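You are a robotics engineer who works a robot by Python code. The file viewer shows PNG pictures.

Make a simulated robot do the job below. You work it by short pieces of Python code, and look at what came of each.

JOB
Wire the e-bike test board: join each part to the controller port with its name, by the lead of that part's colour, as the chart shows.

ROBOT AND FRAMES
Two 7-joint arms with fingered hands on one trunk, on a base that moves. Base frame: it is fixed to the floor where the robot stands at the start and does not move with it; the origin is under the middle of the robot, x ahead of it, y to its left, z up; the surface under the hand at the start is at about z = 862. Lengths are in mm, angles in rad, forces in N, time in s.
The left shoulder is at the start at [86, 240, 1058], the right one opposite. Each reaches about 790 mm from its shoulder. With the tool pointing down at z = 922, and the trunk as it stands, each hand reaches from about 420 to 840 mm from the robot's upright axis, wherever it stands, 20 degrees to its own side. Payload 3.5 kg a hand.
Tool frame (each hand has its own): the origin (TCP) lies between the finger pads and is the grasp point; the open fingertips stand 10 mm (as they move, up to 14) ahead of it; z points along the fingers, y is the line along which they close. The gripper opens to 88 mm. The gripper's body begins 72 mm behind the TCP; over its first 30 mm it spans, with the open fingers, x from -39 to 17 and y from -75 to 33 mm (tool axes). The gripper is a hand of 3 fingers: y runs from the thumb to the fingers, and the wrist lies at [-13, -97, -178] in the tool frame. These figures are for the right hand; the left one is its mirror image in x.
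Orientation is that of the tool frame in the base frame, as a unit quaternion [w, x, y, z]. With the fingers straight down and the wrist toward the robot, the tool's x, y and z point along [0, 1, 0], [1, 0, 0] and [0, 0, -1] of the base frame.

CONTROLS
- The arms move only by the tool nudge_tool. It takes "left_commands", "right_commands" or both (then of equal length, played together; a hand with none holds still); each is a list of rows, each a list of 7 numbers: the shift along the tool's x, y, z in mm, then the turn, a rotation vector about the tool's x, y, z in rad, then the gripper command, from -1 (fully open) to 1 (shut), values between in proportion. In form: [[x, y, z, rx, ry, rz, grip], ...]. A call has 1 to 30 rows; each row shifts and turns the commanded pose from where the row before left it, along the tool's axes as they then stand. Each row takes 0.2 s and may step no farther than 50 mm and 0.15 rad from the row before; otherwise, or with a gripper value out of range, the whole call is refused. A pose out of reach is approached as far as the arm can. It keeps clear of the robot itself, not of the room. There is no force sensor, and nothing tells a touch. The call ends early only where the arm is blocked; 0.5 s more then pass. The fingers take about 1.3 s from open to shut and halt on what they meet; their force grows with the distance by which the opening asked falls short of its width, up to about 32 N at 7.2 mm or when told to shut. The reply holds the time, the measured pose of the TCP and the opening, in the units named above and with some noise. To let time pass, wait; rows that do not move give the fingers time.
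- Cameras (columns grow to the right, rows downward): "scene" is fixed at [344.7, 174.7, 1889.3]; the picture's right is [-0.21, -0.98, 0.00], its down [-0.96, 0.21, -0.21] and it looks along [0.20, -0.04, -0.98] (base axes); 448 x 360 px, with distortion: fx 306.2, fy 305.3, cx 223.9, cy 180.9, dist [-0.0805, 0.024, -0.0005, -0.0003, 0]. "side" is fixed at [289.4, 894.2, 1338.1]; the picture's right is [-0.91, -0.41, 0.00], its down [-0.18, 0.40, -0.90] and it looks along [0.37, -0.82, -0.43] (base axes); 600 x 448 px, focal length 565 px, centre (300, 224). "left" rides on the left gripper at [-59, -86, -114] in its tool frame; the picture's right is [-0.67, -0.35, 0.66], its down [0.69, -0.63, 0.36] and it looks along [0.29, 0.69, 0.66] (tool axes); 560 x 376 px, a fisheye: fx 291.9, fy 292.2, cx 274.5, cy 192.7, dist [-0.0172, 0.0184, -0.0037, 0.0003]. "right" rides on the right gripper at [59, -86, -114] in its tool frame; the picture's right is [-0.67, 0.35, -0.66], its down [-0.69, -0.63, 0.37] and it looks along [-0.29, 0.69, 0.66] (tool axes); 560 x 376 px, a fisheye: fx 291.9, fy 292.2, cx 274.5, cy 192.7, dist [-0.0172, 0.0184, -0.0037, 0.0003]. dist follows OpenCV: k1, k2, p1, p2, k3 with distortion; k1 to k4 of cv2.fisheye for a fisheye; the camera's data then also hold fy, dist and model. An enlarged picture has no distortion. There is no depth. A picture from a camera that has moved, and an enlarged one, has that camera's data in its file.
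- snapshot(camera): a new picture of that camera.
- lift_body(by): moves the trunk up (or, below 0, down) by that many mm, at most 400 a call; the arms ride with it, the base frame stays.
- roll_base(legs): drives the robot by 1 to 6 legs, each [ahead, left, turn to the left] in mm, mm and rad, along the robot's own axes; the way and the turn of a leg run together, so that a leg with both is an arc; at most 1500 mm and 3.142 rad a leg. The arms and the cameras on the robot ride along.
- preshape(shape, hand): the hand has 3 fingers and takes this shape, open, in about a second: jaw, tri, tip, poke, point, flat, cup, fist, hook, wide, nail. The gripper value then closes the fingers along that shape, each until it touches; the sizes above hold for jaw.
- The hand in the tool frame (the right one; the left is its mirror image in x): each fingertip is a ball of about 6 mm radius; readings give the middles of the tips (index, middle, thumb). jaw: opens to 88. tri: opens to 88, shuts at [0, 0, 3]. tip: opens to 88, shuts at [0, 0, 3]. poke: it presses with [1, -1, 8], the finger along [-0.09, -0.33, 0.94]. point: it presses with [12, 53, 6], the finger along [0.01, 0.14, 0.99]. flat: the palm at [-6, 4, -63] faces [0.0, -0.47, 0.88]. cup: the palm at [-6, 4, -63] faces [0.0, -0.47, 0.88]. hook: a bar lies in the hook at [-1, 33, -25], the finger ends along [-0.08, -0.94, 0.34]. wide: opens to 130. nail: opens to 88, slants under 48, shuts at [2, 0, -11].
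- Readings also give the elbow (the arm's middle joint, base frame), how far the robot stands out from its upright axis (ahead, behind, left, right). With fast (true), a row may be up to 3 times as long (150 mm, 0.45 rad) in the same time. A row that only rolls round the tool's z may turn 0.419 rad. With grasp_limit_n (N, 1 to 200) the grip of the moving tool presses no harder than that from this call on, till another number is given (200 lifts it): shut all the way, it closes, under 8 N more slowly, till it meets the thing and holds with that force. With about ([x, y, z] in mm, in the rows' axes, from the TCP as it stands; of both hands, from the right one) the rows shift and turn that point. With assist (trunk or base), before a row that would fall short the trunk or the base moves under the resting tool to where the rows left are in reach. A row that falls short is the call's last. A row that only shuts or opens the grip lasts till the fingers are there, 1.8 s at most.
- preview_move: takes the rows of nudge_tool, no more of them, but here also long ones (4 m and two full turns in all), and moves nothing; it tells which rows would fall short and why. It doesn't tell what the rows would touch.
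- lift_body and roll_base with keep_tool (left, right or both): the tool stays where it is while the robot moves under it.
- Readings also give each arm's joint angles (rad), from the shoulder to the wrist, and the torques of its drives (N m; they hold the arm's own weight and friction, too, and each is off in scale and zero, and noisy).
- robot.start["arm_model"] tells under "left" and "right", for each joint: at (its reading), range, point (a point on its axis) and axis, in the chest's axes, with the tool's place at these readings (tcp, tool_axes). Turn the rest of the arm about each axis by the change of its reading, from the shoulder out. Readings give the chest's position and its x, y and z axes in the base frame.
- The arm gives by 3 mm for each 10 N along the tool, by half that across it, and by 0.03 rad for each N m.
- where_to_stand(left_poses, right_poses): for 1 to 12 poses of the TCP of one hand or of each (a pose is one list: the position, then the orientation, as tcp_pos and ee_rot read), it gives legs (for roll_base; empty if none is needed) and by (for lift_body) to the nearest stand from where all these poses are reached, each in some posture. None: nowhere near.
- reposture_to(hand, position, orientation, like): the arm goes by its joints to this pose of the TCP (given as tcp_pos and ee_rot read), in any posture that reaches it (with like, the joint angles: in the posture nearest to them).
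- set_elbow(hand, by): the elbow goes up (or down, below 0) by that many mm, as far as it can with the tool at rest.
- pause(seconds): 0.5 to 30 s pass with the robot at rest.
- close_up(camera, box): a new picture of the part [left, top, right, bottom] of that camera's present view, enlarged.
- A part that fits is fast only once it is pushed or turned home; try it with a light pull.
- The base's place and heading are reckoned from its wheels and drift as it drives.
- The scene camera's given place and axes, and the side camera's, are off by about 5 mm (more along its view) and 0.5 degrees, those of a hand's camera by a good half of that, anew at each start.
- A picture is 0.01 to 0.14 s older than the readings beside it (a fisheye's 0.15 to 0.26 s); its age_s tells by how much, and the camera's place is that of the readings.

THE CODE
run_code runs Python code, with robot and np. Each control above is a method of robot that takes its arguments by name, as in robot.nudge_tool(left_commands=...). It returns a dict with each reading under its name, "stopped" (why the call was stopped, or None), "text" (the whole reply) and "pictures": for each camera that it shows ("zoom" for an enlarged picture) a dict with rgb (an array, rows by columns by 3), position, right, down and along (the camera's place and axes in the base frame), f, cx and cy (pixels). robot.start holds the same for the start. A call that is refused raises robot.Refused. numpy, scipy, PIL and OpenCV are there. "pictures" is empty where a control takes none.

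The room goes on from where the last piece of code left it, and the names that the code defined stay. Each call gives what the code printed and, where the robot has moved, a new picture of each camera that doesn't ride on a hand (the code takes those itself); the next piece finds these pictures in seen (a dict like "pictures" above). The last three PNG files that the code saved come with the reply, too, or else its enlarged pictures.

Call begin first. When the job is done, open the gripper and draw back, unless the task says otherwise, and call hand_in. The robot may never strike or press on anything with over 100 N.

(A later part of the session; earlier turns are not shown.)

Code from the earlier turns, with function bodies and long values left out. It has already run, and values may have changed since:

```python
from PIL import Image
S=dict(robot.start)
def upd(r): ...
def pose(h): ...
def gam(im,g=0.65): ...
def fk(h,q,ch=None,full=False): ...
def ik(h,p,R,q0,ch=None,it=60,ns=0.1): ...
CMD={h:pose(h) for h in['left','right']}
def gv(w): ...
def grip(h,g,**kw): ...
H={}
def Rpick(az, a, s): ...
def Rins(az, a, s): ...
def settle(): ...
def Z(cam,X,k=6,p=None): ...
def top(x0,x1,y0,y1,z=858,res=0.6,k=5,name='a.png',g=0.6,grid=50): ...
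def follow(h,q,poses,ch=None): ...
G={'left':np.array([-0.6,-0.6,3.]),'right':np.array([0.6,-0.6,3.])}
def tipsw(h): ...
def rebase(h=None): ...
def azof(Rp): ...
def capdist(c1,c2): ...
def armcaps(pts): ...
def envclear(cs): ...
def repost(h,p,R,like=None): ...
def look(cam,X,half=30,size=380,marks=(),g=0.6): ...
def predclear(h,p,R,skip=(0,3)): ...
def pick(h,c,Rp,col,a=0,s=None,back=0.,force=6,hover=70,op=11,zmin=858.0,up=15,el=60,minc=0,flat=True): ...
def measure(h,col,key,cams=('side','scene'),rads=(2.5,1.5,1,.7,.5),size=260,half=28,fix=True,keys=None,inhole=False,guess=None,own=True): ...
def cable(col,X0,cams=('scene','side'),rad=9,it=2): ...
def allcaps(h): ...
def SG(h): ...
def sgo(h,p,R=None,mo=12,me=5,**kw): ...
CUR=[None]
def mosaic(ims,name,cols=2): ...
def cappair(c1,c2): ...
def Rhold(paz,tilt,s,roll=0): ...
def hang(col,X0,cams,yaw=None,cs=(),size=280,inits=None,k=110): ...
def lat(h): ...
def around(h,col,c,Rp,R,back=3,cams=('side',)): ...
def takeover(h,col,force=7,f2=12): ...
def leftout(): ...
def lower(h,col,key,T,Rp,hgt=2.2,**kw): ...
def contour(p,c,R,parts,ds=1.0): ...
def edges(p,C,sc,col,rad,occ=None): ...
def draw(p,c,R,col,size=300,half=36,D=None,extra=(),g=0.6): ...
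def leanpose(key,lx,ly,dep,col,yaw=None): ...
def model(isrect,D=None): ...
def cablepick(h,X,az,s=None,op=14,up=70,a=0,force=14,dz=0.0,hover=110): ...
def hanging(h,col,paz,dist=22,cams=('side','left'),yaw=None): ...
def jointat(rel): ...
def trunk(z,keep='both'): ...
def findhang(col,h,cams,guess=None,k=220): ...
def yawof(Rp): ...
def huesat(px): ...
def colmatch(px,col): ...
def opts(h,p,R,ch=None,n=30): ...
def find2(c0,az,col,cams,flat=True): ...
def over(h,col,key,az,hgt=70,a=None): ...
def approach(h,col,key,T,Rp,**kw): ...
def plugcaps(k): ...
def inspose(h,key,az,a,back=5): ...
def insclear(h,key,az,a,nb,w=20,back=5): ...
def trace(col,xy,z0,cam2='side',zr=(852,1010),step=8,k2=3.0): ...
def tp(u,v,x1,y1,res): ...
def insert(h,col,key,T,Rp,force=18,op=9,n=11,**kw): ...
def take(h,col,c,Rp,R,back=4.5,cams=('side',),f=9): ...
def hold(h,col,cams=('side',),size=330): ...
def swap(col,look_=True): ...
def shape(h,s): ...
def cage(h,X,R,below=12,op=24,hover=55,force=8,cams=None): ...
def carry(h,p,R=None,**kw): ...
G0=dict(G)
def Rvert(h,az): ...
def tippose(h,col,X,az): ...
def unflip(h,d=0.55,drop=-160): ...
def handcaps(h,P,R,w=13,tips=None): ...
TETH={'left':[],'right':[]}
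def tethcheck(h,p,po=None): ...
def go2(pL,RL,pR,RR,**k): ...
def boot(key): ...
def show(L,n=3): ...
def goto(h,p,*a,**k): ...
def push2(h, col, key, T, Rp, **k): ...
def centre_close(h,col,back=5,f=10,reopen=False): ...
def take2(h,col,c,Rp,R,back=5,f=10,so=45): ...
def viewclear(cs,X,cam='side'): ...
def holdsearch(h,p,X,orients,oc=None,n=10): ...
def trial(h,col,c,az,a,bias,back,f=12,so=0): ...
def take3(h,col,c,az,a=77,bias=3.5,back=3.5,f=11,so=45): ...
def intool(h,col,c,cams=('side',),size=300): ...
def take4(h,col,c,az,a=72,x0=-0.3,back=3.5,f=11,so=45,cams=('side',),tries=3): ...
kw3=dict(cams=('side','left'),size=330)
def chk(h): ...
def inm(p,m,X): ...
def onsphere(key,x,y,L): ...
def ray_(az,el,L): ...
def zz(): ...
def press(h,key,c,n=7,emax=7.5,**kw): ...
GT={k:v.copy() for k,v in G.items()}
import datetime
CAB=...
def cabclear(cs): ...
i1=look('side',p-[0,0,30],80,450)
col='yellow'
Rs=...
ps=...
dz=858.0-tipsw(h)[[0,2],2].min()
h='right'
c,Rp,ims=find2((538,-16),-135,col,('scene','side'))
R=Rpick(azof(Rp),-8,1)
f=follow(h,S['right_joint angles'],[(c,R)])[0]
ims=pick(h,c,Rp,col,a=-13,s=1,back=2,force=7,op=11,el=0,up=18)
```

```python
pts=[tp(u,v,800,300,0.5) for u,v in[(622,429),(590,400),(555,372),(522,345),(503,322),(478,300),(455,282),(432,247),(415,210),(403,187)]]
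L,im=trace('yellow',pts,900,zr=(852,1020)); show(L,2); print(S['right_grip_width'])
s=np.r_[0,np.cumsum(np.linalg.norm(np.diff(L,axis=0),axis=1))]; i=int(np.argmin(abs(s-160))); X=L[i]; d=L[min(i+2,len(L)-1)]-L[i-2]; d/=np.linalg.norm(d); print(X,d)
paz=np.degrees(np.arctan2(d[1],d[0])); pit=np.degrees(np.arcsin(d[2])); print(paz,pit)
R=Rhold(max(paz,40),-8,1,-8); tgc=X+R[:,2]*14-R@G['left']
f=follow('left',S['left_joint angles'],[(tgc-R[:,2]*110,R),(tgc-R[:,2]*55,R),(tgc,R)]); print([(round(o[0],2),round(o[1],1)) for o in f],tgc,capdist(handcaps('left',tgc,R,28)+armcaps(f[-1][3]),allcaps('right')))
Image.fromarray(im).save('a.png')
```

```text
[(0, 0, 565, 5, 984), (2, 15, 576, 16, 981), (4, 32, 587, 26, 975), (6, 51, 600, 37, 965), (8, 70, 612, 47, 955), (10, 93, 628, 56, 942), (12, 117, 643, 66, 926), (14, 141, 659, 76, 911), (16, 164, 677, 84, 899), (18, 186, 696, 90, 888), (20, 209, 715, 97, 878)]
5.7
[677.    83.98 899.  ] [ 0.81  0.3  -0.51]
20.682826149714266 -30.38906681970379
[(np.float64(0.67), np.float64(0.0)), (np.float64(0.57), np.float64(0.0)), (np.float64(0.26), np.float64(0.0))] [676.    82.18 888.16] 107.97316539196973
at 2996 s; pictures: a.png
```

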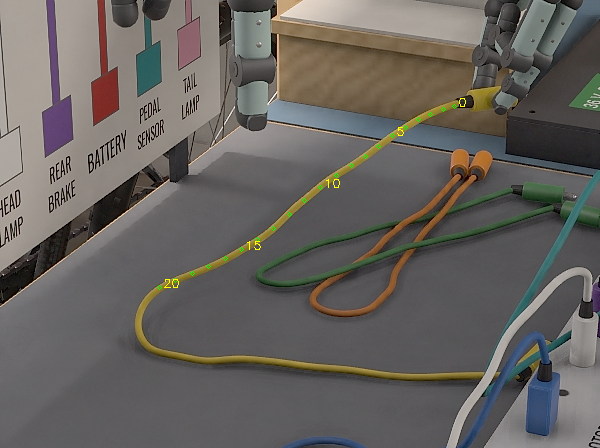

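```python
R=Rhold(38,-5,1,-10); tgc=X+R[:,2]*14-R@G['left']
grip('left',gv(28)); print(sgo('left',tgc-R[:,2]*110,R,step=22))
ims=cage('left',X,R,below=14,op=28,hover=55,force=8); print(S['left_fingertips'],S['right_grip_width'])
mosaic(ims+[look('side',X,50,400)],'a.png',3)
```

```text
(138.4, 87.4)
(118.9, 84.2) ([(83.9, 'm', 'chart'), (84.4, 'm', 'chart'), (84.7, 'fore', 'a_c_blue')], 0.5, 0.0) [1.325, 0.569, -1.072, 0.791, 2.126, -0.953, -0.415]
w 0.0
[[-7.0, -1.9, 1.9], [5.7, 1.3, 4.9], [1.0, -7.9, 3.1]] 5.8
at 3008 s; pictures: scene, side, a.png
```

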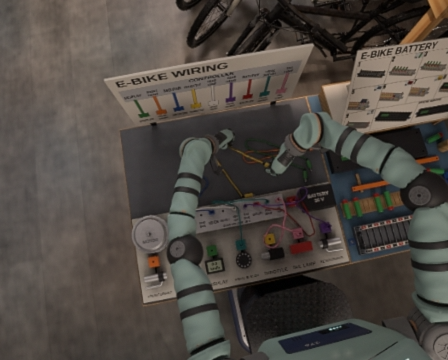

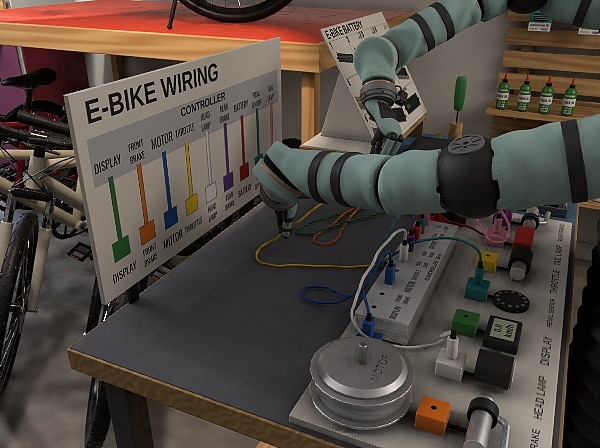

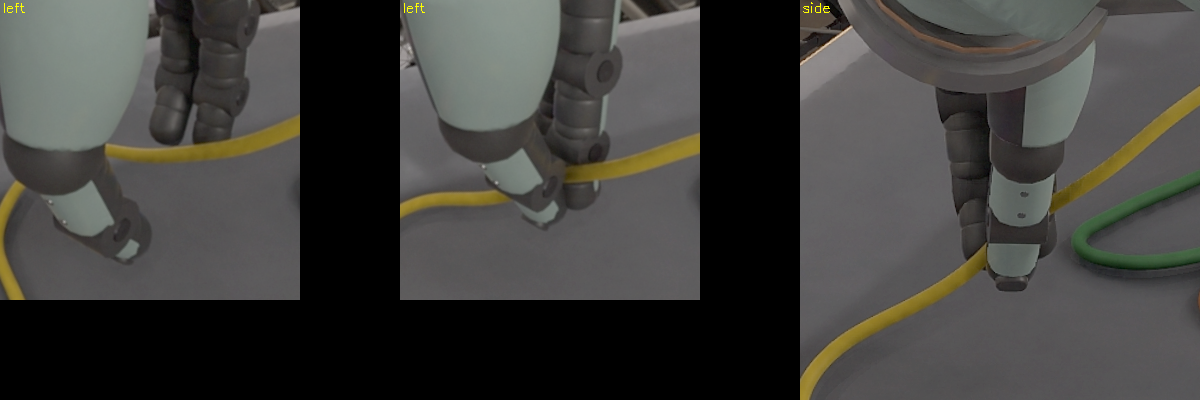

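```python
grip('left',gv(24)); goto('left',CMD['left'][0]+R[:,2]*9,step=4,quiet=True); settle(); grip('left',1,grasp_limit_n=8); upd(robot.pause(seconds=1)); print(S['left_fingertips'],S['right_grip_width'],pose('left')[0])
mosaic([look('left',X,40,400),look('side',X,50,400),look('right',X,50,400)],'a.png',3)
```

```text
[[-6.9, 3.0, 3.9], [7.1, -0.4, 3.5], [1.5, -8.6, 2.9]] 7.3 [676.7  79.2 880.3]
at 3015 s; pictures: scene, side, a.png
```

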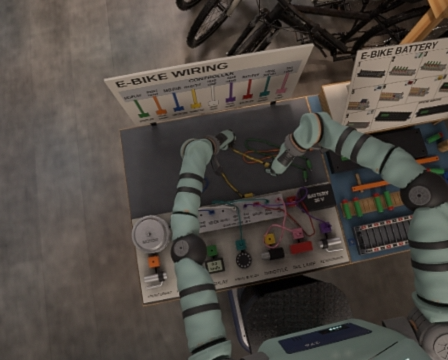

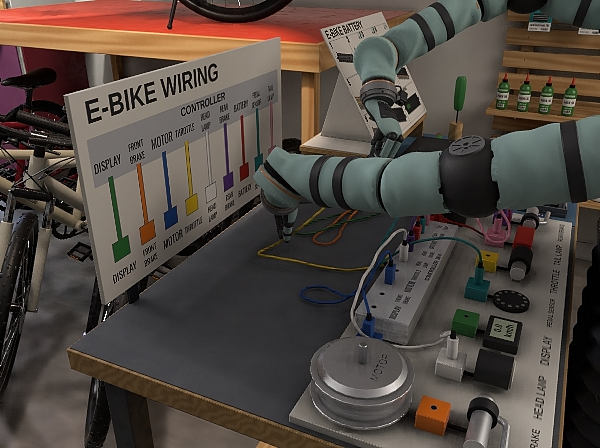

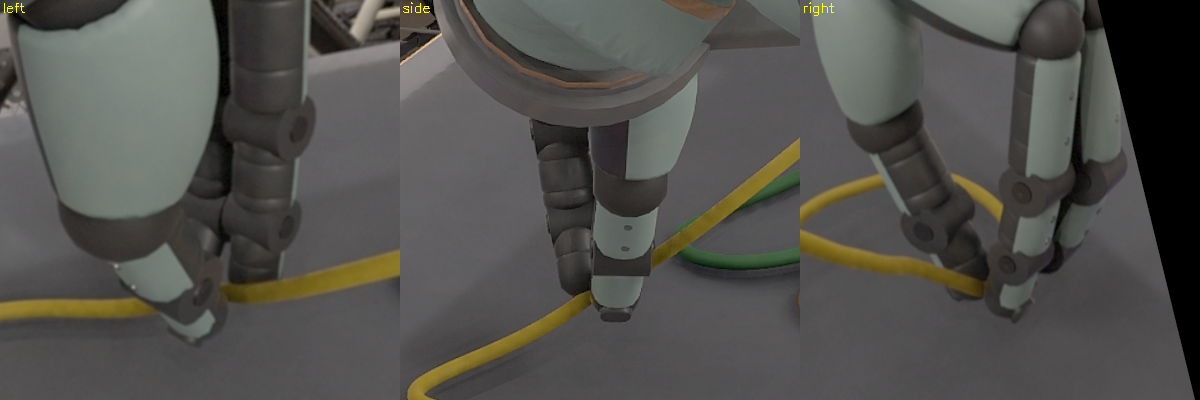

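```python
grip('left',gv(46)); goto('left',CMD['left'][0]-R[:,2]*32,step=6,quiet=True); upd(robot.pause(seconds=1)); print(S['right_grip_width'])
X2,d2,ims=cable('yellow',X,cams=('left','side','right'),rad=14)
P,RR=pose('left'); print(RR.T@(X2-P),RR.T@d2)
mosaic(ims+[look('left',X,50,300)],'a.png',4)
```

```text
6.2
no cable in right
no cable in right
cable [680.7  90.9 885.1] [-0.76  0.39  0.52] cond [1.06 0.93]
[10.76 -4.4  25.81] [-0.41 -0.68 -0.61]
at 3020 s; pictures: scene, side, a.png
```

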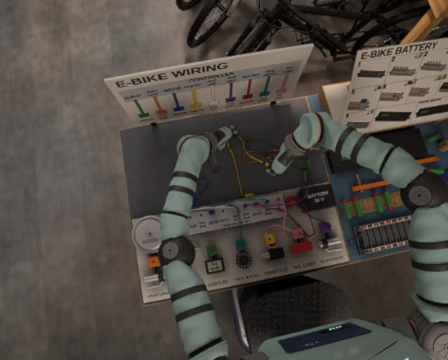

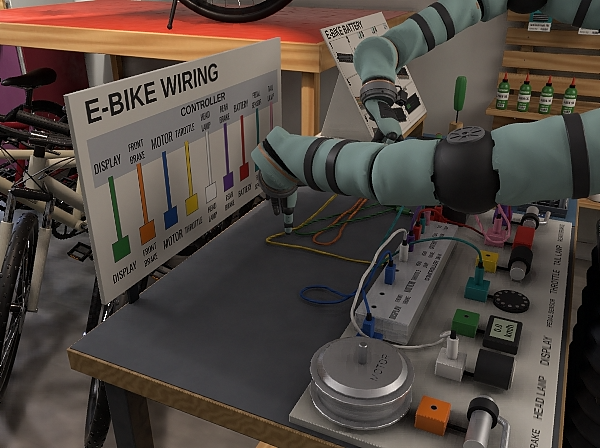

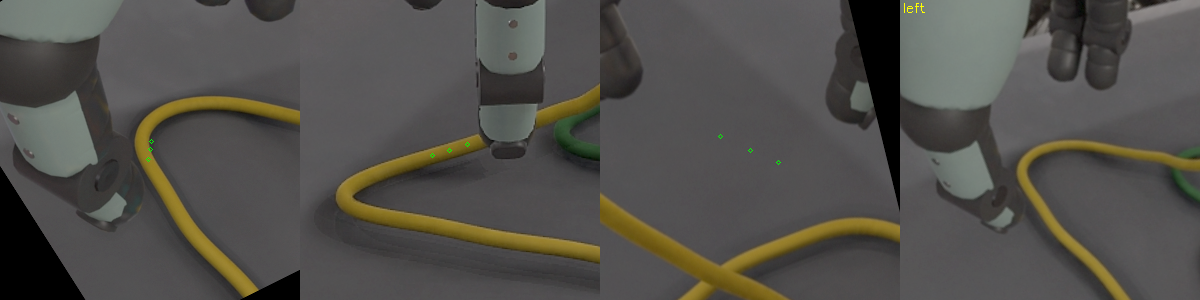

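```python
print(sgo('left',[640,230,1010],R,step=20))
print(carry('right',np.array([545,-12,1035.]),Rpick(225,-20,1),step=5),S['right_grip_width']); settle()
raw=top(490,800,-60,300,z=900,res=0.5,k=5)
mosaic([gam(Z('side',np.array([620,70,930.]),k=3),0.55),look('left',[630,40,930],110,448)],'b.png',3)
```

```text
(132.4, 70.4)
(210.6, 95.7) 6.9
at 3031 s; pictures: scene, side, a.png, b.png
```

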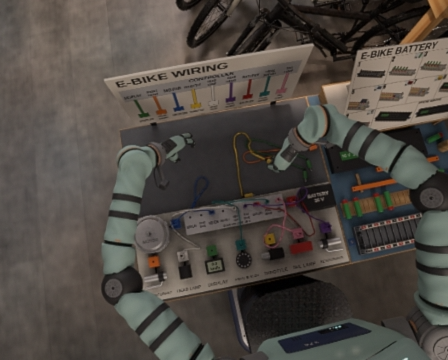

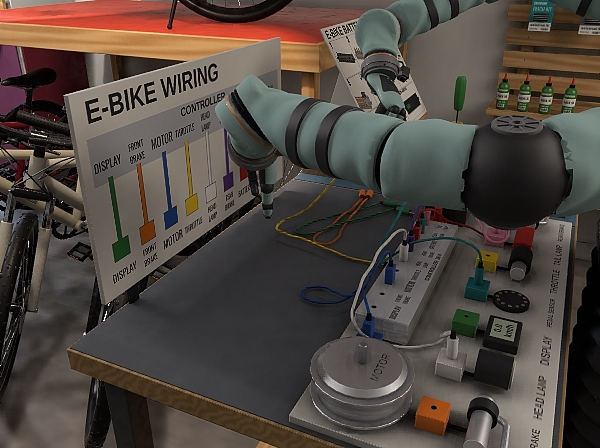

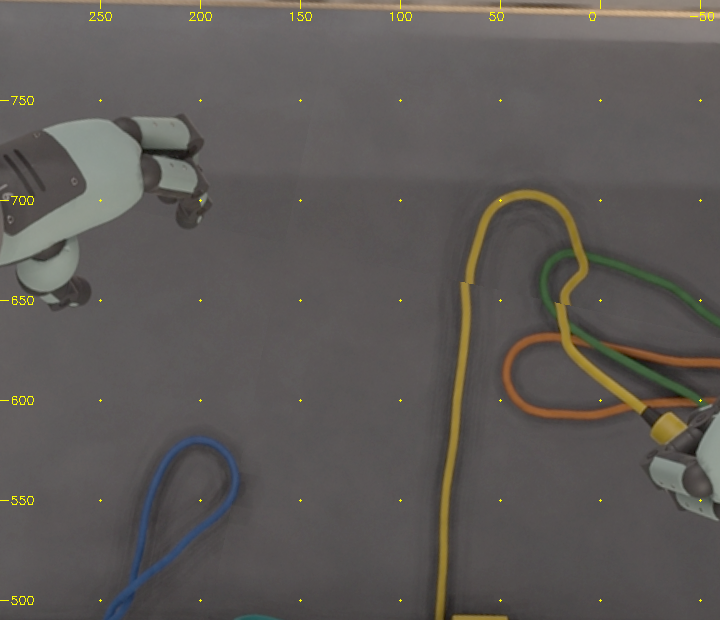

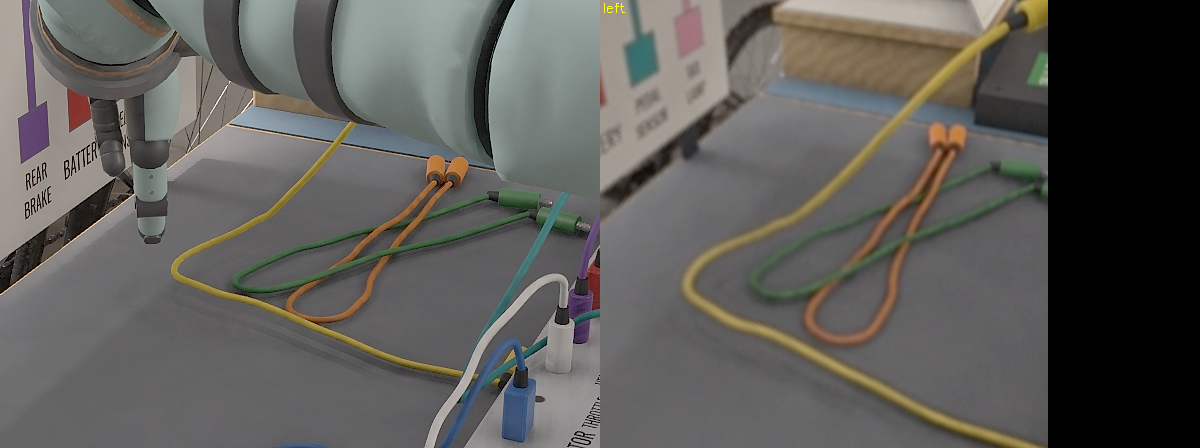

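```python
upd(robot.pause(seconds=2)); raw=top(540,740,-60,100,z=900,res=0.4,k=6,name='b.png')
pts=[tp(u,v,800,300,0.5) for u,v in[(645,411),(615,388),(590,368),(570,345),(563,315),(568,293),(583,272),(578,240),(562,208),(535,194)]]
L,im=trace('yellow',pts,900,zr=(852,1050),cam2='left',k2=1.3); show(L,2); print(S['right_grip_width'])
Image.fromarray(im).save('a.png')
s=np.r_[0,np.cumsum(np.linalg.norm(np.diff(L,axis=0),axis=1))]; i=int(np.argmin(abs(s-165))); X=L[i]; d=L[min(i+2,len(L)-1)]-L[i-2]; d/=np.linalg.norm(d); print(X,d)
for paz,tl,rl in[(25,-5,-10),(35,-5,-10),(35,0,-15),(25,0,-20)]:
    R=Rhold(paz,tl,1,rl); tgc=X+R[:,2]*18-R@G['left']
    f=follow('left',S['left_joint angles'],[(tgc-R[:,2]*110,R),(tgc-R[:,2]*55,R),(tgc,R)]); print(paz,tl,rl,[(round(float(o[0]),2),round(float(o[1]),1)) for o in f],round(capdist(handcaps('left',tgc-R[:,2]*55,R,40)+armcaps(f[1][3]),allcaps('right'))))
```

```text
[(0, 0, 564, 2, 1020), (2, 16, 575, 11, 1012), (4, 37, 588, 20, 998), (6, 68, 606, 26, 974), (8, 108, 630, 25, 942), (10, 146, 653, 15, 914), (12, 176, 674, 9, 894), (14, 199, 694, 12, 883), (16, 220, 709, 21, 873)]
5.3
[662.92   9.21 904.  ] [ 0.72 -0.2  -0.66]
25 -5 -10 [(0.53, 0.0), (0.3, 0.0), (0.25, 22.5)] 70
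35 -5 -10 [(0.63, 0.0), (0.71, 0.0), (0.46, 0.0)] 49
35 0 -15 [(0.66, 0.0), (0.9, 0.0), (0.69, 0.0)] 51
25 0 -20 [(0.62, 0.0), (0.77, 0.0), (0.39, 0.0)] 82
at 3036 s; pictures: scene, side, b.png, a.png
```

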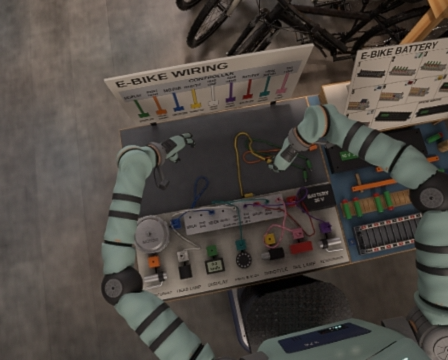

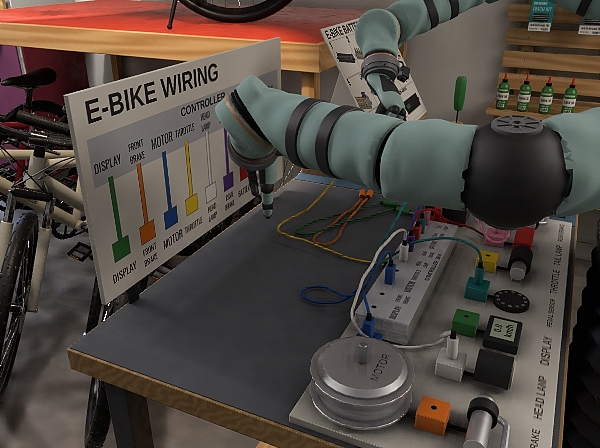

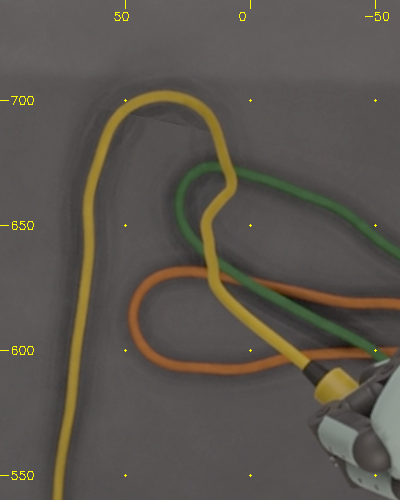

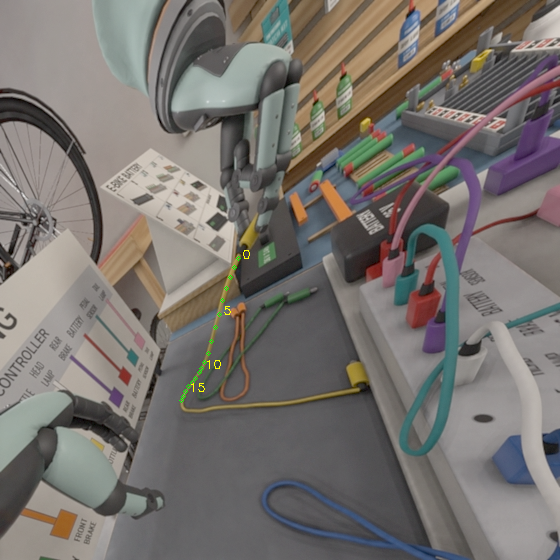

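```python
X=(L[11]+L[12])/2; R=Rhold(28,-2,1,-15); tgc=X+R[:,2]*18-R@G['left']; grip('left',gv(48))
print(sgo('left',tgc-R[:,2]*70+[0,25,0],R,step=18)); print(sgo('left',tgc-R[:,2]*45,R,step=10)); goto('left',tgc,R,step=6,quiet=True); settle()
X2,d2,ims=cable('yellow',X,cams=('left','side'),rad=10)
P,RR=pose('left'); print(RR.T@(X2-P),RR.T@d2,S['right_grip_width'],tipsw('left').round(0))
mosaic(ims+[look('left',X,50,400),look('right',X,50,400)],'a.png',4)
```

```text
(93.3, 96.1)
(74.7, 71.9)
cable [673.9   5.7 895.6] [-0.7   0.29  0.66] cond [1.36 0.38]
[ 3.68  4.94 -9.18] [-0.51 -0.39 -0.77] 5.2 [[677. -23. 890.]
 [689. -17. 890.]
 [656.  33. 874.]]
at 3046 s; pictures: scene, side, a.png
```

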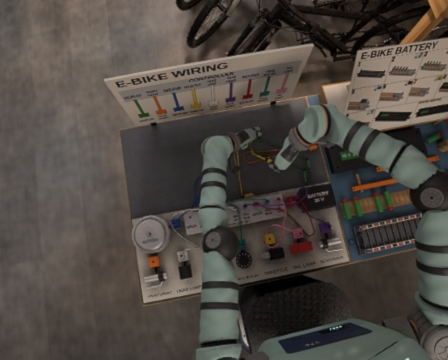

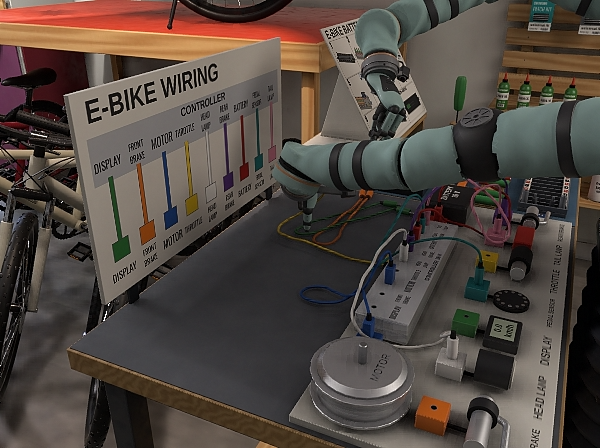

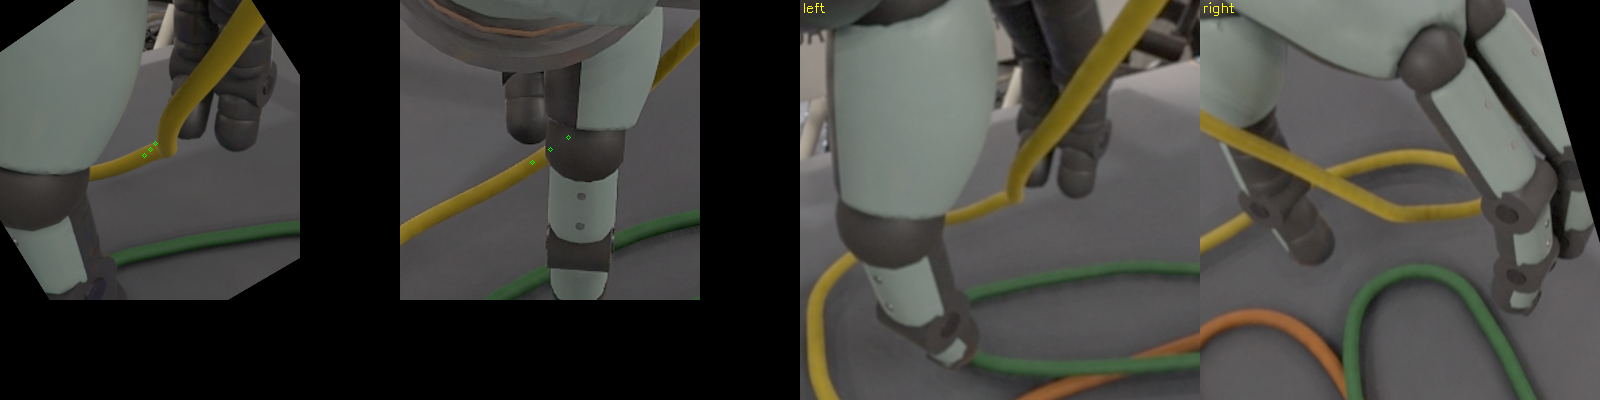

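```python
goto('left',CMD['left'][0]+R[:,2]*5+R[:,1]*3,step=4,quiet=True); settle(); grip('left',1,grasp_limit_n=8); upd(robot.pause(seconds=1)); print(S['left_fingertips'],S['right_grip_width'],pose('left')[0])
mosaic([look('left',X,40,400),look('side',X,50,400),look('right',X,50,400)],'a.png',3)
```

```text
[[-9.2, 1.3, 3.3], [7.8, -1.7, 3.0], [-1.4, 0.5, 2.3]] 5.2 [666.6   3.  882.4]
at 3052 s; pictures: scene, side, a.png
```

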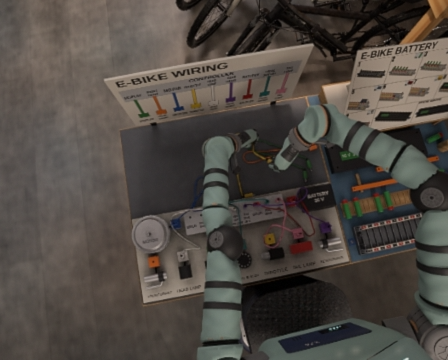

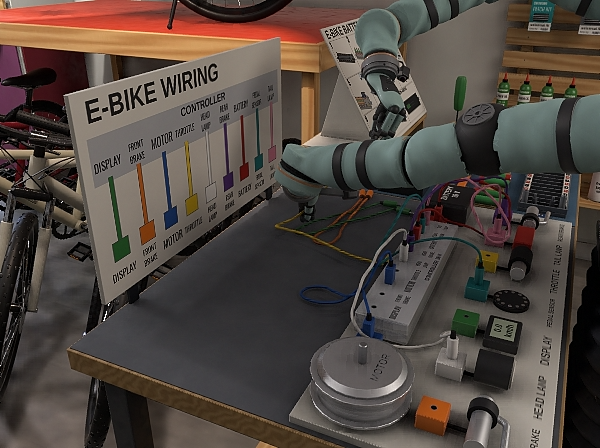

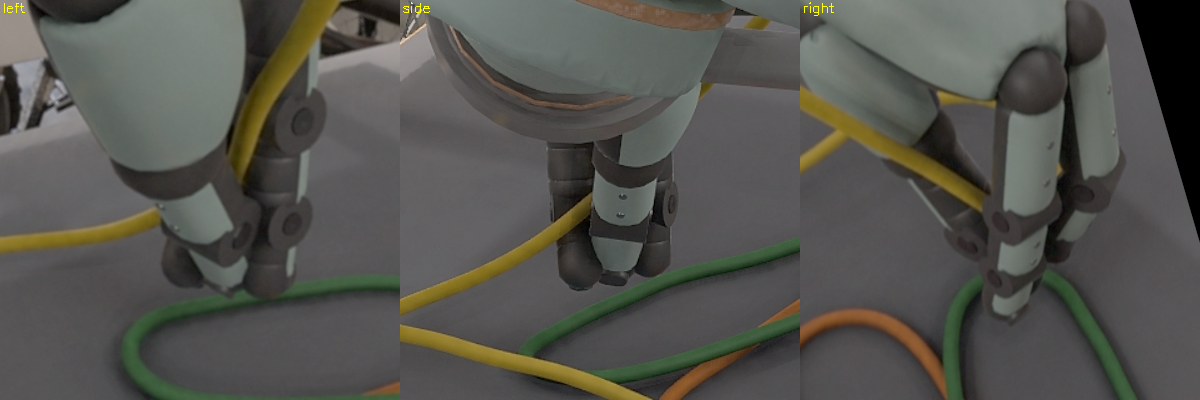

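```python
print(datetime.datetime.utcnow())
TETH['left']=[('other',200)]; TETH['right']=[('other',200)]
RL=Rhold(40,0,1,-10)
go2(np.array([655,70,975.]),RL,np.array([545,-5,985.]),Rpick(220,-22,1),step=7)
go2(np.array([635,100,1035.]),RL,np.array([565,20,915.]),Rpick(220,-30,1),step=7); settle()
print(S['right_grip_width']); grip('right',gv(34)); upd(robot.pause(seconds=1)); TETH['left']=[]; TETH['right']=[]
P,R=CMD['right']; print(sgo('right',P-R[:,2]*50+[0,-25,20],step=10)); print(sgo('right',[500,-70,1120],Rins(-125,71,1),step=20))
shape('right','tri'); G['right']=GT['right'].copy()
mosaic([look('side',[600,100,940],150,600),look('right',[600,100,940],150,600)],'a.png')
```

```text
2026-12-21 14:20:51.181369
Traceback (most recent call last):
  File "code373", line 4, in <module>
    go2(np.array([655,70,975.]),RL,np.array([545,-5,985.]),Rpick(220,-22,1),step=7)
    ~~~^^^^^^^^^^^^^^^^^^^^^^^^^^^^^^^^^^^^^^^^^^^^^^^^^^^^^^^^^^^^^^^^^^^^^^^^^^^^
  File "code227", line 10, in go2
    def go2(pL,RL,pR,RR,**k): tethcheck('left',pL,np.array(pR,float)); tethcheck('right',pR,np.array(pL,float)); return go20(pL,RL,pR,RR,**k)
                                                                                                                        ~~~~^^^^^^^^^^^^^^^^^
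  File "code212", line 5, in go2
    if not t.startswith('every row'): raise Bad(t)
                                      ^^^^^^^^^^^^
Bad: left hand would fall short: row 2, 3, 4, 5, 6, 7, 8, 9, 10, 11, 12, 13, 14, 16 (row 2: joint 4 at its end (1 is at the shoulder); short by 7.0 mm and 0.017 rad; another posture of the arm reaches the last pose; with assist the robot looks for a place from which the rows are in reach)
left fingertips at the last pose, as now bent (base frame): [[646.0, 63.0, 974.0], [658.0, 77.0, 974.0], [653.0, 69.0, 975.0]]
right fingertips at the last pose, as now bent (base frame): [[544.0, -3.0, 981.0], [542.0, -15.0, 1025.0], [551.0, -11.0, 983.0]]
at 3053 s; pictures: scene, side
```

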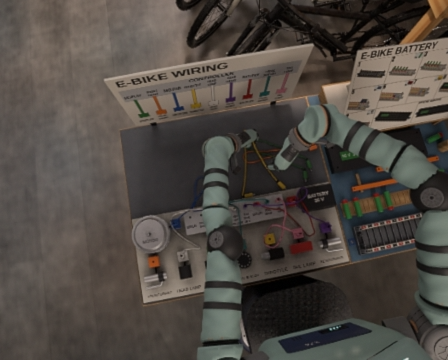

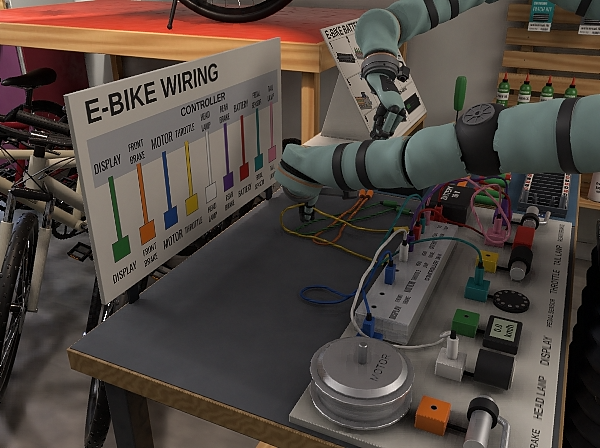

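```python
upd(robot.pause(seconds=1)); TETH['left']=[]; TETH['right']=[]
print(S['right_grip_width'],S['left_fingertips'],S['left_joint angles'],pose('left')[0],CMD['left'][0],S['chest position'])
X=pose('left')[0]
mosaic([look('left',X,60,500),look('side',[600,0,880],120,500),look('right',[560,-20,870],110,500)],'a.png',3)
```

```text
0.0 [[-9.2, 1.3, 3.3], [9.1, -2.6, 2.9], [-0.7, 1.6, 1.8]] [1.4, 0.105, -0.829, 0.082, 2.265, -1.025, -1.054] [666.6   3.  882.4] [671.1    2.06 880.28] [3.7, 0.2, 1192.0]
at 3054 s; pictures: scene, side, a.png
```

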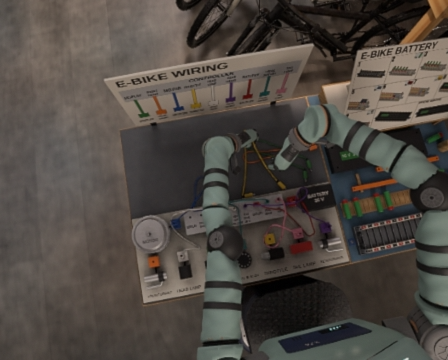

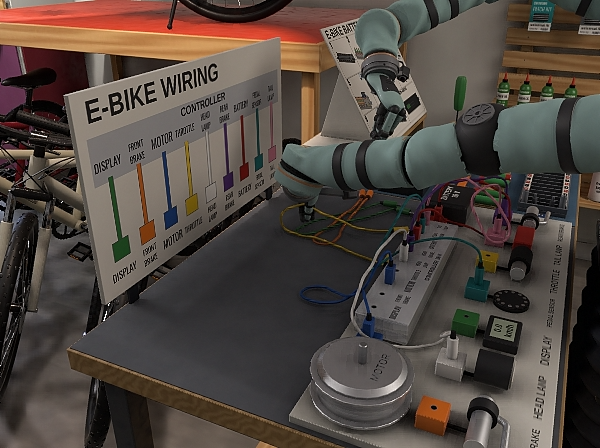

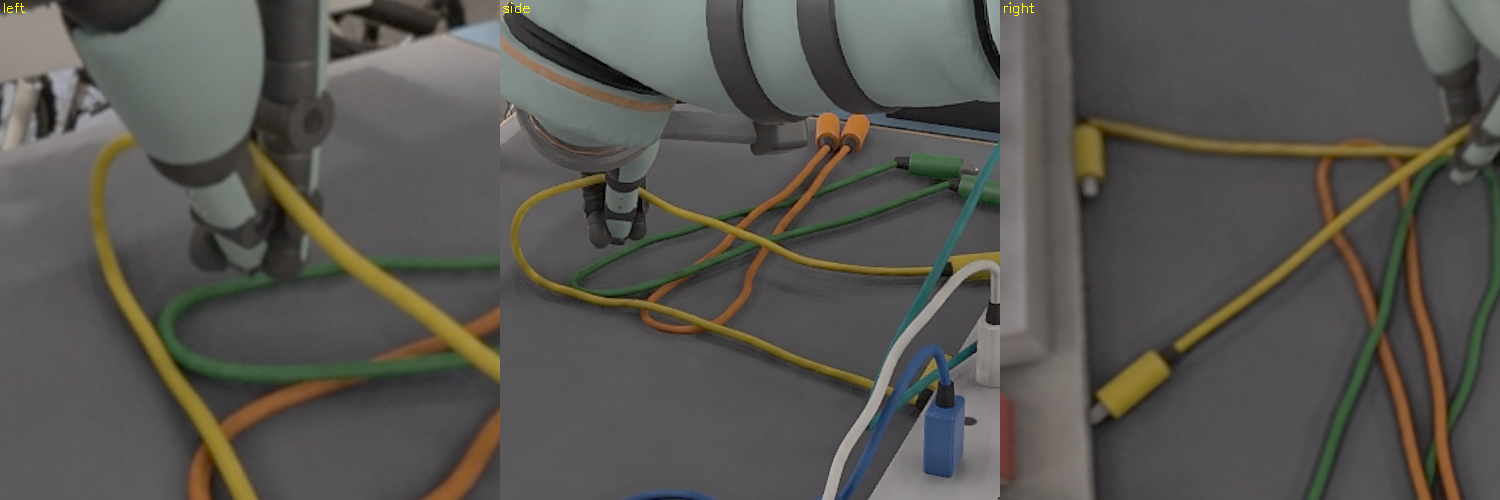

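```python
print(sgo('right',[500,-90,1130],Rins(-125,71,1),step=20)); shape('right','tri'); G['right']=GT['right'].copy()
rebase('left'); P,R=CMD['left']
goto('left',P+[-22,10,14],R,step=6,quiet=True); print(S['left_joint angles'])
for p in[(625,60,960),(605,80,1060),(590,90,1180),(575,90,1300)]:
    print(sgo('left',p,RL,step=9,mo=20),S['left_joint angles'][3])
    if p[2]==1060: settle(); i1=look('side',[570,40,920],130,450)
upd(robot.pause(seconds=2.5)); print(S['left_joint angles'],S['left_elbow'])
mosaic([i1,look('side',[570,90,1080],240,700),look('right',[570,90,1080],160,450)],'a.png',3)
```

```text
(98.0, 91.8)
Traceback (most recent call last):
  File "code375", line 3, in <module>
    goto('left',P+[-22,10,14],R,step=6,quiet=True); print(S['left_joint angles'])
    ~~~~^^^^^^^^^^^^^^^^^^^^^^^^^^^^^^^^^^^^^^^^^^
  File "code240", line 3, in goto
    try: return goto0(h,p,*a,**k)
                ~~~~~^^^^^^^^^^^^
  File "code20", line 11, in goto
    if not t.startswith('every row'): raise Bad(t)
                                      ^^^^^^^^^^^^
Bad: left hand would fall short: row 2, 3, 4, 5 (row 2: joint 4 at its end (1 is at the shoulder); short by 7.0 mm and 0.0 rad; another posture of the arm reaches the last pose; with assist the robot looks for a place from which the rows are in reach)
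left fingertips at the last pose, as now bent (base frame): [[638.0, 7.0, 894.0], [653.0, 18.0, 893.0], [646.0, 11.0, 895.0]]
at 3057 s; pictures: scene, side
```

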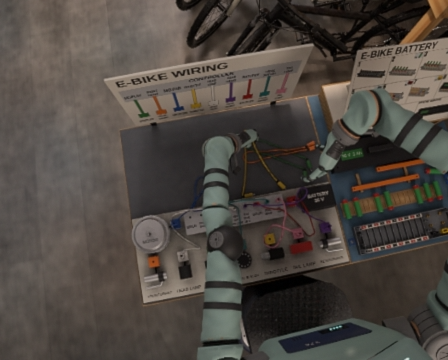

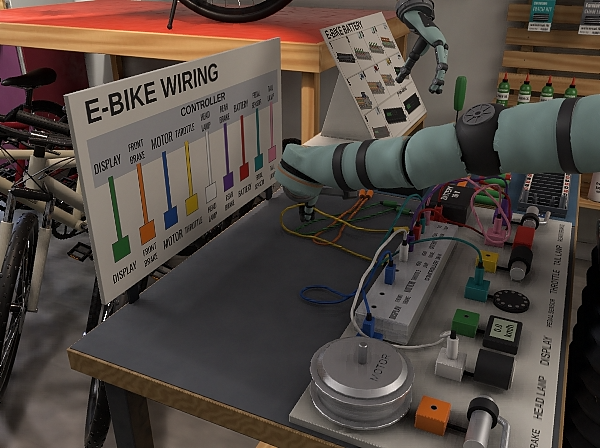

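```python
q0=np.array(S['left_joint angles']); P,R=pose('left'); pt=P+[-25,25,60]
qi=q0.copy(); qi[3]=0.8; qi[1]+=0.3
q,e,m,pts=ik('left',pt,R,qi); print(q0,q,e,m)
for t in np.linspace(0,1,7): print(fk('left',q0+(np.array(q)-q0)*t)[0].round(1))
```

```text
[ 1.4   0.11 -0.83  0.09  2.27 -1.02 -1.05] [ 1.19  0.46 -0.78  0.93  1.88 -1.03 -0.45] 0.00011424528177796901 0.8597335033609533
[663.9   1.5 885.4]
[664.8   2.6 893.5]
[664.    5.5 902.5]
[661.4   9.7 912. ]
[656.8  15.1 921.9]
[650.2  21.1 932.2]
[641.4  27.7 942.5]
at 3057 s; pictures: none, as the robot has not moved
```

```python
repost('left',pt,R,q); print(S['left_fingertips']); i0=look('left',pose('left')[0],60,450)
for p in[(605,80,1060),(590,90,1180),(575,90,1300)]:
    print(sgo('left',p,RL,step=9,mo=20),S['left_joint angles'][3])
    if p[2]==1060: settle(); i1=look('side',[570,40,920],130,450)
upd(robot.pause(seconds=2.5)); print(S['left_joint angles'],S['left_elbow'])
mosaic([i0,i1,look('side',[570,90,1080],240,600)],'a.png',3)
```

```text
left repost [641.4  27.5 942.4] [1.171, 0.459, -0.756, 0.96, 1.85, -1.042, -0.428] [331.3, 290.3, 1089.7]
[[-9.2, 1.3, 3.3], [9.1, -2.6, 2.9], [-0.7, 1.6, 1.8]]
(150.2, 101.2) 1.477
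(156.7, 159.1) 1.466
(169.4, 182.1) 1.267
[1.768, 0.871, -0.794, 1.265, 2.145, -1.623, 0.476] [325.2, 349.4, 1297.1]
at 3073 s; pictures: scene, side, a.png
```

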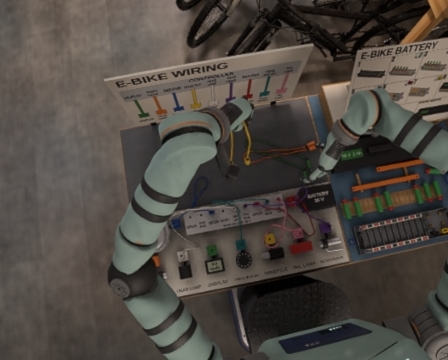

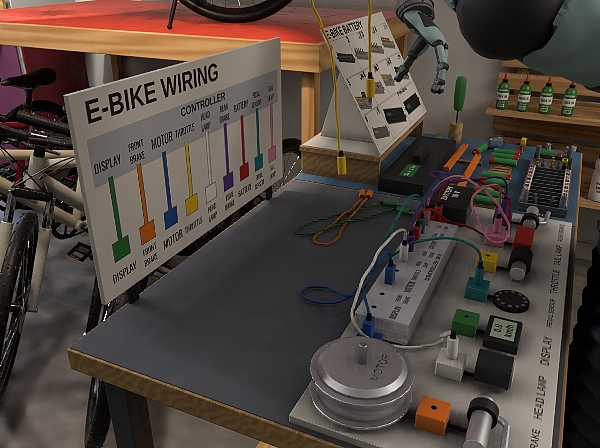

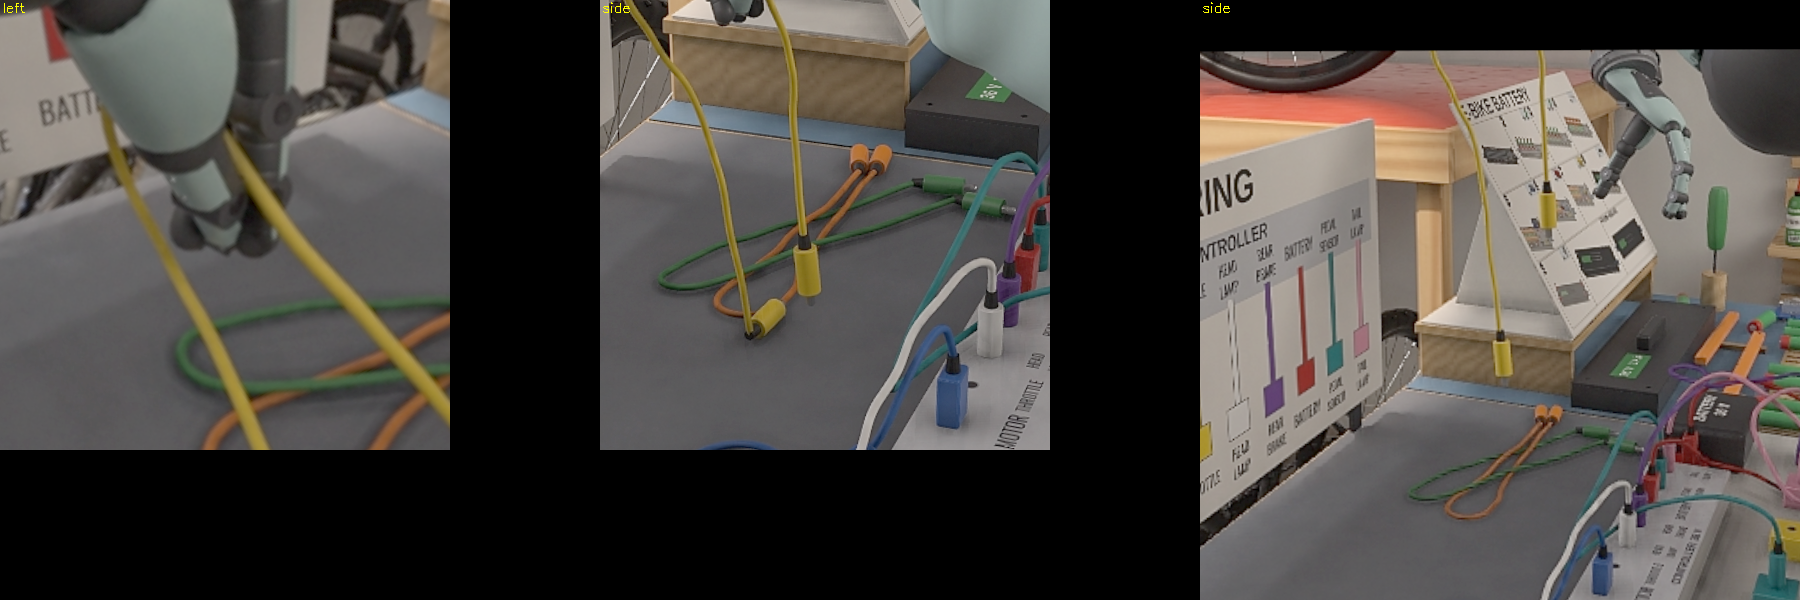

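```python
trunk(1150); grip('right',gv(26))
print(sgo('right',[440,-30,1085],Rins(-125,71,1),step=15))
print(sgo('left',[470,72,1318],RL,step=7)); upd(robot.pause(seconds=3))
g=np.array([487,98,1047.])
c,Rp,ims=hang('yellow',g,('side','right'),size=300,inits=[g,g+[-4,17,6],g+[4,-17,-6]])
cA,RpA,i2=hang('yellow',[438,52,1165],('side',),size=300)
mosaic(ims+i2+[look('right',c,80,300)],'a.png',4); print(pose('left')[0]-c,pose('left')[0]-cA,S['left_joint angles'])
```

```text
trunk z 1153.1
(162.1, 101.6)
(123.5, 246.8)
hang [ 491.9   80.3 1047. ] lean [0.7 0.7] yaw 180.0 ['123/146', '92/156'] [array([-1.2, -0.1, -0.5])]
hang [ 433.8   58.3 1165.9] lean [-2.7  0.1] yaw 0.1 ['140/158'] []
[-19.59  -9.32 269.79] [ 38.51  12.67 150.88] [1.953, 1.045, -0.812, 1.613, 2.302, -1.695, 0.831]
at 3094 s; pictures: scene, side, a.png
```

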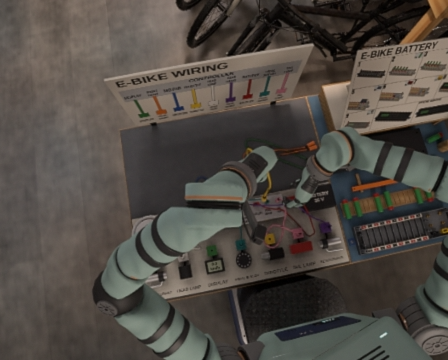

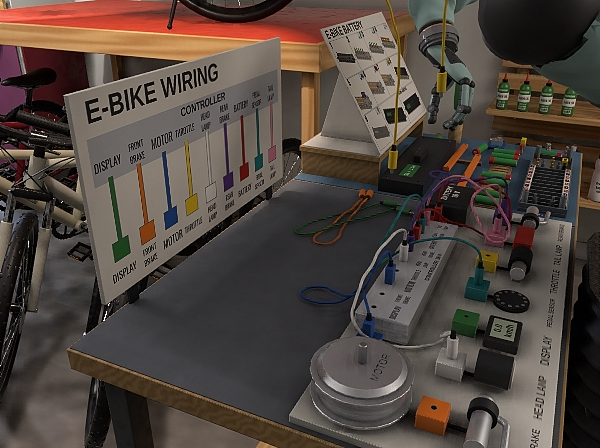

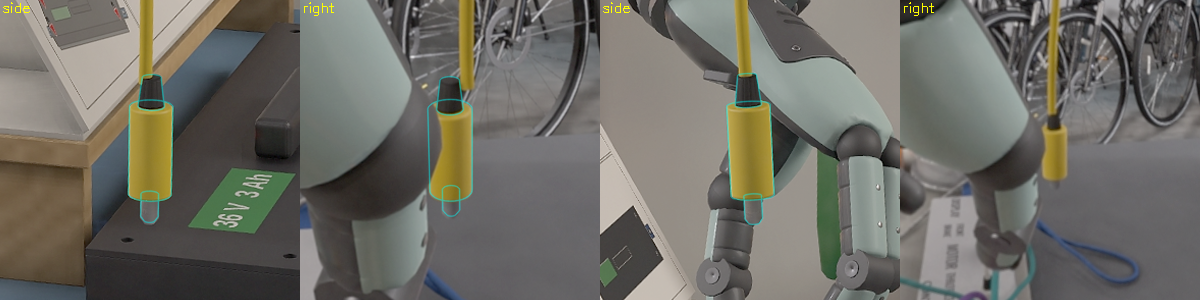

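```python
ims=take4('right','yellow',c,-118,a=71,so=40)
mosaic(ims,'a.png',4); print(S['right_joint angles'],np.linalg.norm(pose('left')[0]-pose('right')[0]))
h='right';col='yellow';key='c_yellow'; print(H[key])
CAB['tealx']=[(480,170,915),(470,130,900),(452,103,925),(420,103,945),(370,112,950),(336,119,921)]
CAB['white']=[(454,116,933),(460,128,958),(470,165,945),(480,220,900)]
CAB['blue']=[(455,188,933),(462,200,952),(475,240,905)]
for az in(-105,-115,-130):
    wr=[tippose(h,col,X_,az) for X_ in [(415,156,1005),(415,156,911),H[key]+[0,0,14],H[key]-[0,0,8]]]
    fr=follow(h,S['right_joint angles'],wr)
    print(az,[(round(float(o[0]),2),round(float(o[1]),1)) for o in fr],fr[-1][3][3].round(0),round(envclear((handcaps(h,*wr[-1],8)+armcaps(fr[-1][3]))[6:])))
    for i in(1,3): print('    ',cabclear(handcaps(h,*wr[i],8)+armcaps(fr[i][3])))
```

```text
(94.6, 94.1)
hang [ 488.8   80.  1048.4] lean [0.2 0. ] yaw 0.0 ['114/146', '78/135'] [array([0. , 1.5, 2. ])]
 in tool [1.7 2.8 4.7] at tips [1.1 2.8 3. ]
x0 -0.3 y [11.1  5.9 -7.2] w 4.6
hang [ 488.5   81.  1048.5] lean [-0.8  3.4] yaw 0.0 ['122/148', '93/133'] [array([-0.6,  1.7,  2.4])]
 in tool [1.7 4.8 5.3] at tips [1.  4.7 3. ]
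hang [ 488.6   80.5 1048.4] lean [-0.8  3.5] yaw 0.0 ['131/148', '62/135'] [array([-0.6,  0.1,  0.3])]
 in tool [-1.9  0.3  5.5] at tips [-2.6  0.2  3. ]
x0 -2.7 y [  4.9   6.4 -10.5] w 6.1
hold [ 488.2   79.9 1048. ] a=74 side=-3 lat [ 1.5  2.5 -0.7] tips along [-0.2 -2.2] radial [ 9.8 10.9] opp 107 w 6.1 ['59/135', '94/147'] sh [0.9 1.2 0.6]
[2.168, 0.461, -2.002, 1.138, -0.463, 1.436, 0.55] 263.771871131097
[454.56 152.59 897.06]
-105 [(0.62, 0.0), (0.56, 0.0), (0.45, 0.0), (0.42, 0.0)] [ 349. -110. 1156.] 12
     {'purple': 34, 'teal': 25, 'red': 139, 'pink': 73, 'tealx': 25, 'white': 17, 'blue': 40}
     {'purple': 44, 'teal': -13, 'red': 119, 'pink': 76, 'tealx': 4, 'white': -2, 'blue': 25}
-115 [(0.63, 0.0), (0.64, 0.0), (0.56, 0.0), (0.54, 0.0)] [ 361. -140. 1172.] 12
     {'purple': 22, 'teal': 28, 'red': 126, 'pink': 58, 'tealx': 29, 'white': 19, 'blue': 42}
     {'purple': 38, 'teal': -12, 'red': 124, 'pink': 65, 'tealx': 5, 'white': -5, 'blue': 22}
-130 [(0.62, 0.0), (0.7, 0.0), (0.68, 0.0), (0.66, 0.0)] [ 368. -170. 1194.] 8
     {'purple': 16, 'teal': 33, 'red': 117, 'pink': 43, 'tealx': 25, 'white': 25, 'blue': 41}
     {'purple': 10, 'teal': -7, 'red': 108, 'pink': 42, 'tealx': 6, 'white': -10, 'blue': 16}
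at 3123 s; pictures: scene, side, a.png
```

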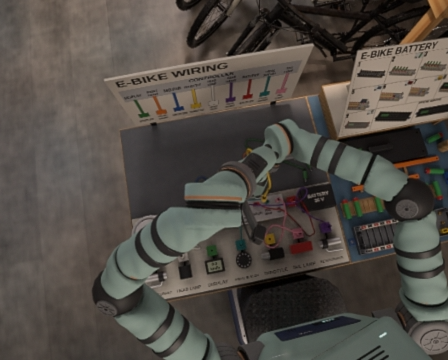

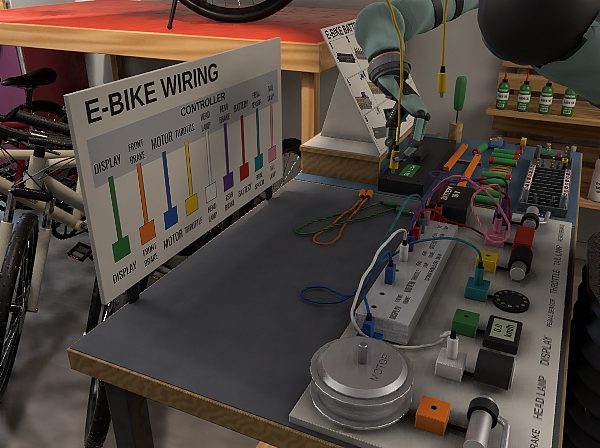

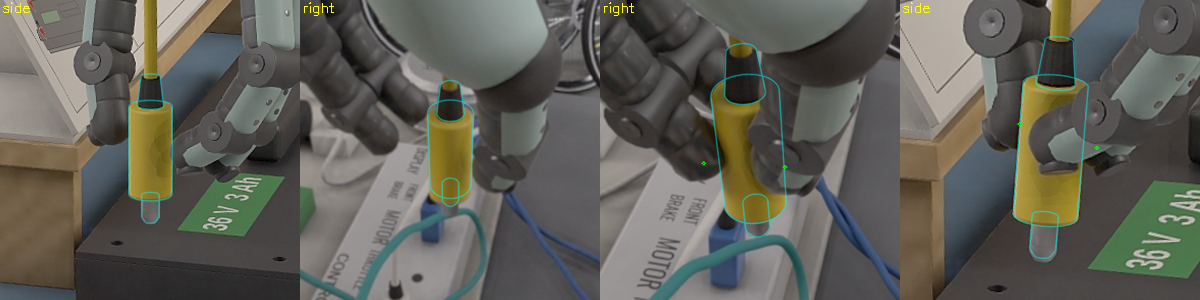

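```python
w=tippose(h,col,H[key]-[0,0,8],-108)
for off in[(35,70,235),(55,50,238),(20,50,243)]:
    for paz in(40,60):
        R=Rhold(paz,0,1,-10); pl=w[0]+np.array(off); fl=follow('left',S['left_joint angles'],[(pl,R)])[0]; cl=handcaps('left',pl,R,4)+armcaps(fl[3]); print(off,paz,round(fl[0],2),round(viewclear(cl,H[key]+[0,0,15])),fl[3][3].round(0))
off=np.array([40,60,238.]); TETH['left']=[('other',266)]; TETH['right']=[('other',266)]
for X_ in[(415,156,1020),(415,156,912),H[key]+[0,0,14]]:
    w=tippose(h,col,X_,-108); go2(w[0]+off,RL,*w,step=6 if X_[0]==415 else 4); settle(); chk(h)
CUR[0]=key
T,Rp,ims=measure(h,col,key,**kw3)
mosaic(ims+[look('side',H[key]+[0,0,70],120,400),look('left',H[key]+[0,0,30],90,400)],'a.png',3)
```

```text
(35, 70, 235) 40 0.58 103 [ 223.  496. 1185.]
(35, 70, 235) 60 0.45 126 [ 208.  499. 1218.]
(55, 50, 238) 40 0.59 85 [ 250.  479. 1182.]
(55, 50, 238) 60 0.52 107 [ 236.  484. 1214.]
(20, 50, 243) 40 0.55 104 [ 226.  494. 1193.]
(20, 50, 243) 60 0.4 126 [ 213.  495. 1226.]
go2 76 91 0.0 5.1 [1.4 2.5]
w 5.3 [  4.9   5.7 -12.6]
go2 77 35 0.0 7.1 [1.4 3.9]
w 7.1 [  6.3   6.  -10.2]
go2 78 16 0.0 4.1 [1.8 5.2]
w 4.1 [  4.3   7.2 -11. ]
tip [ 4.9  1.  10.6] lean [1.6 2.2] 30/134 81/140 65/154 a=77 ct [ 1.8 -0.3  6.2] sh [1.6 1.9 0.9][1, 1] w 4.1 err [ 4.1  2.2 -2.5] tq 12.6
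at 3138 s; pictures: scene, side, a.png
```

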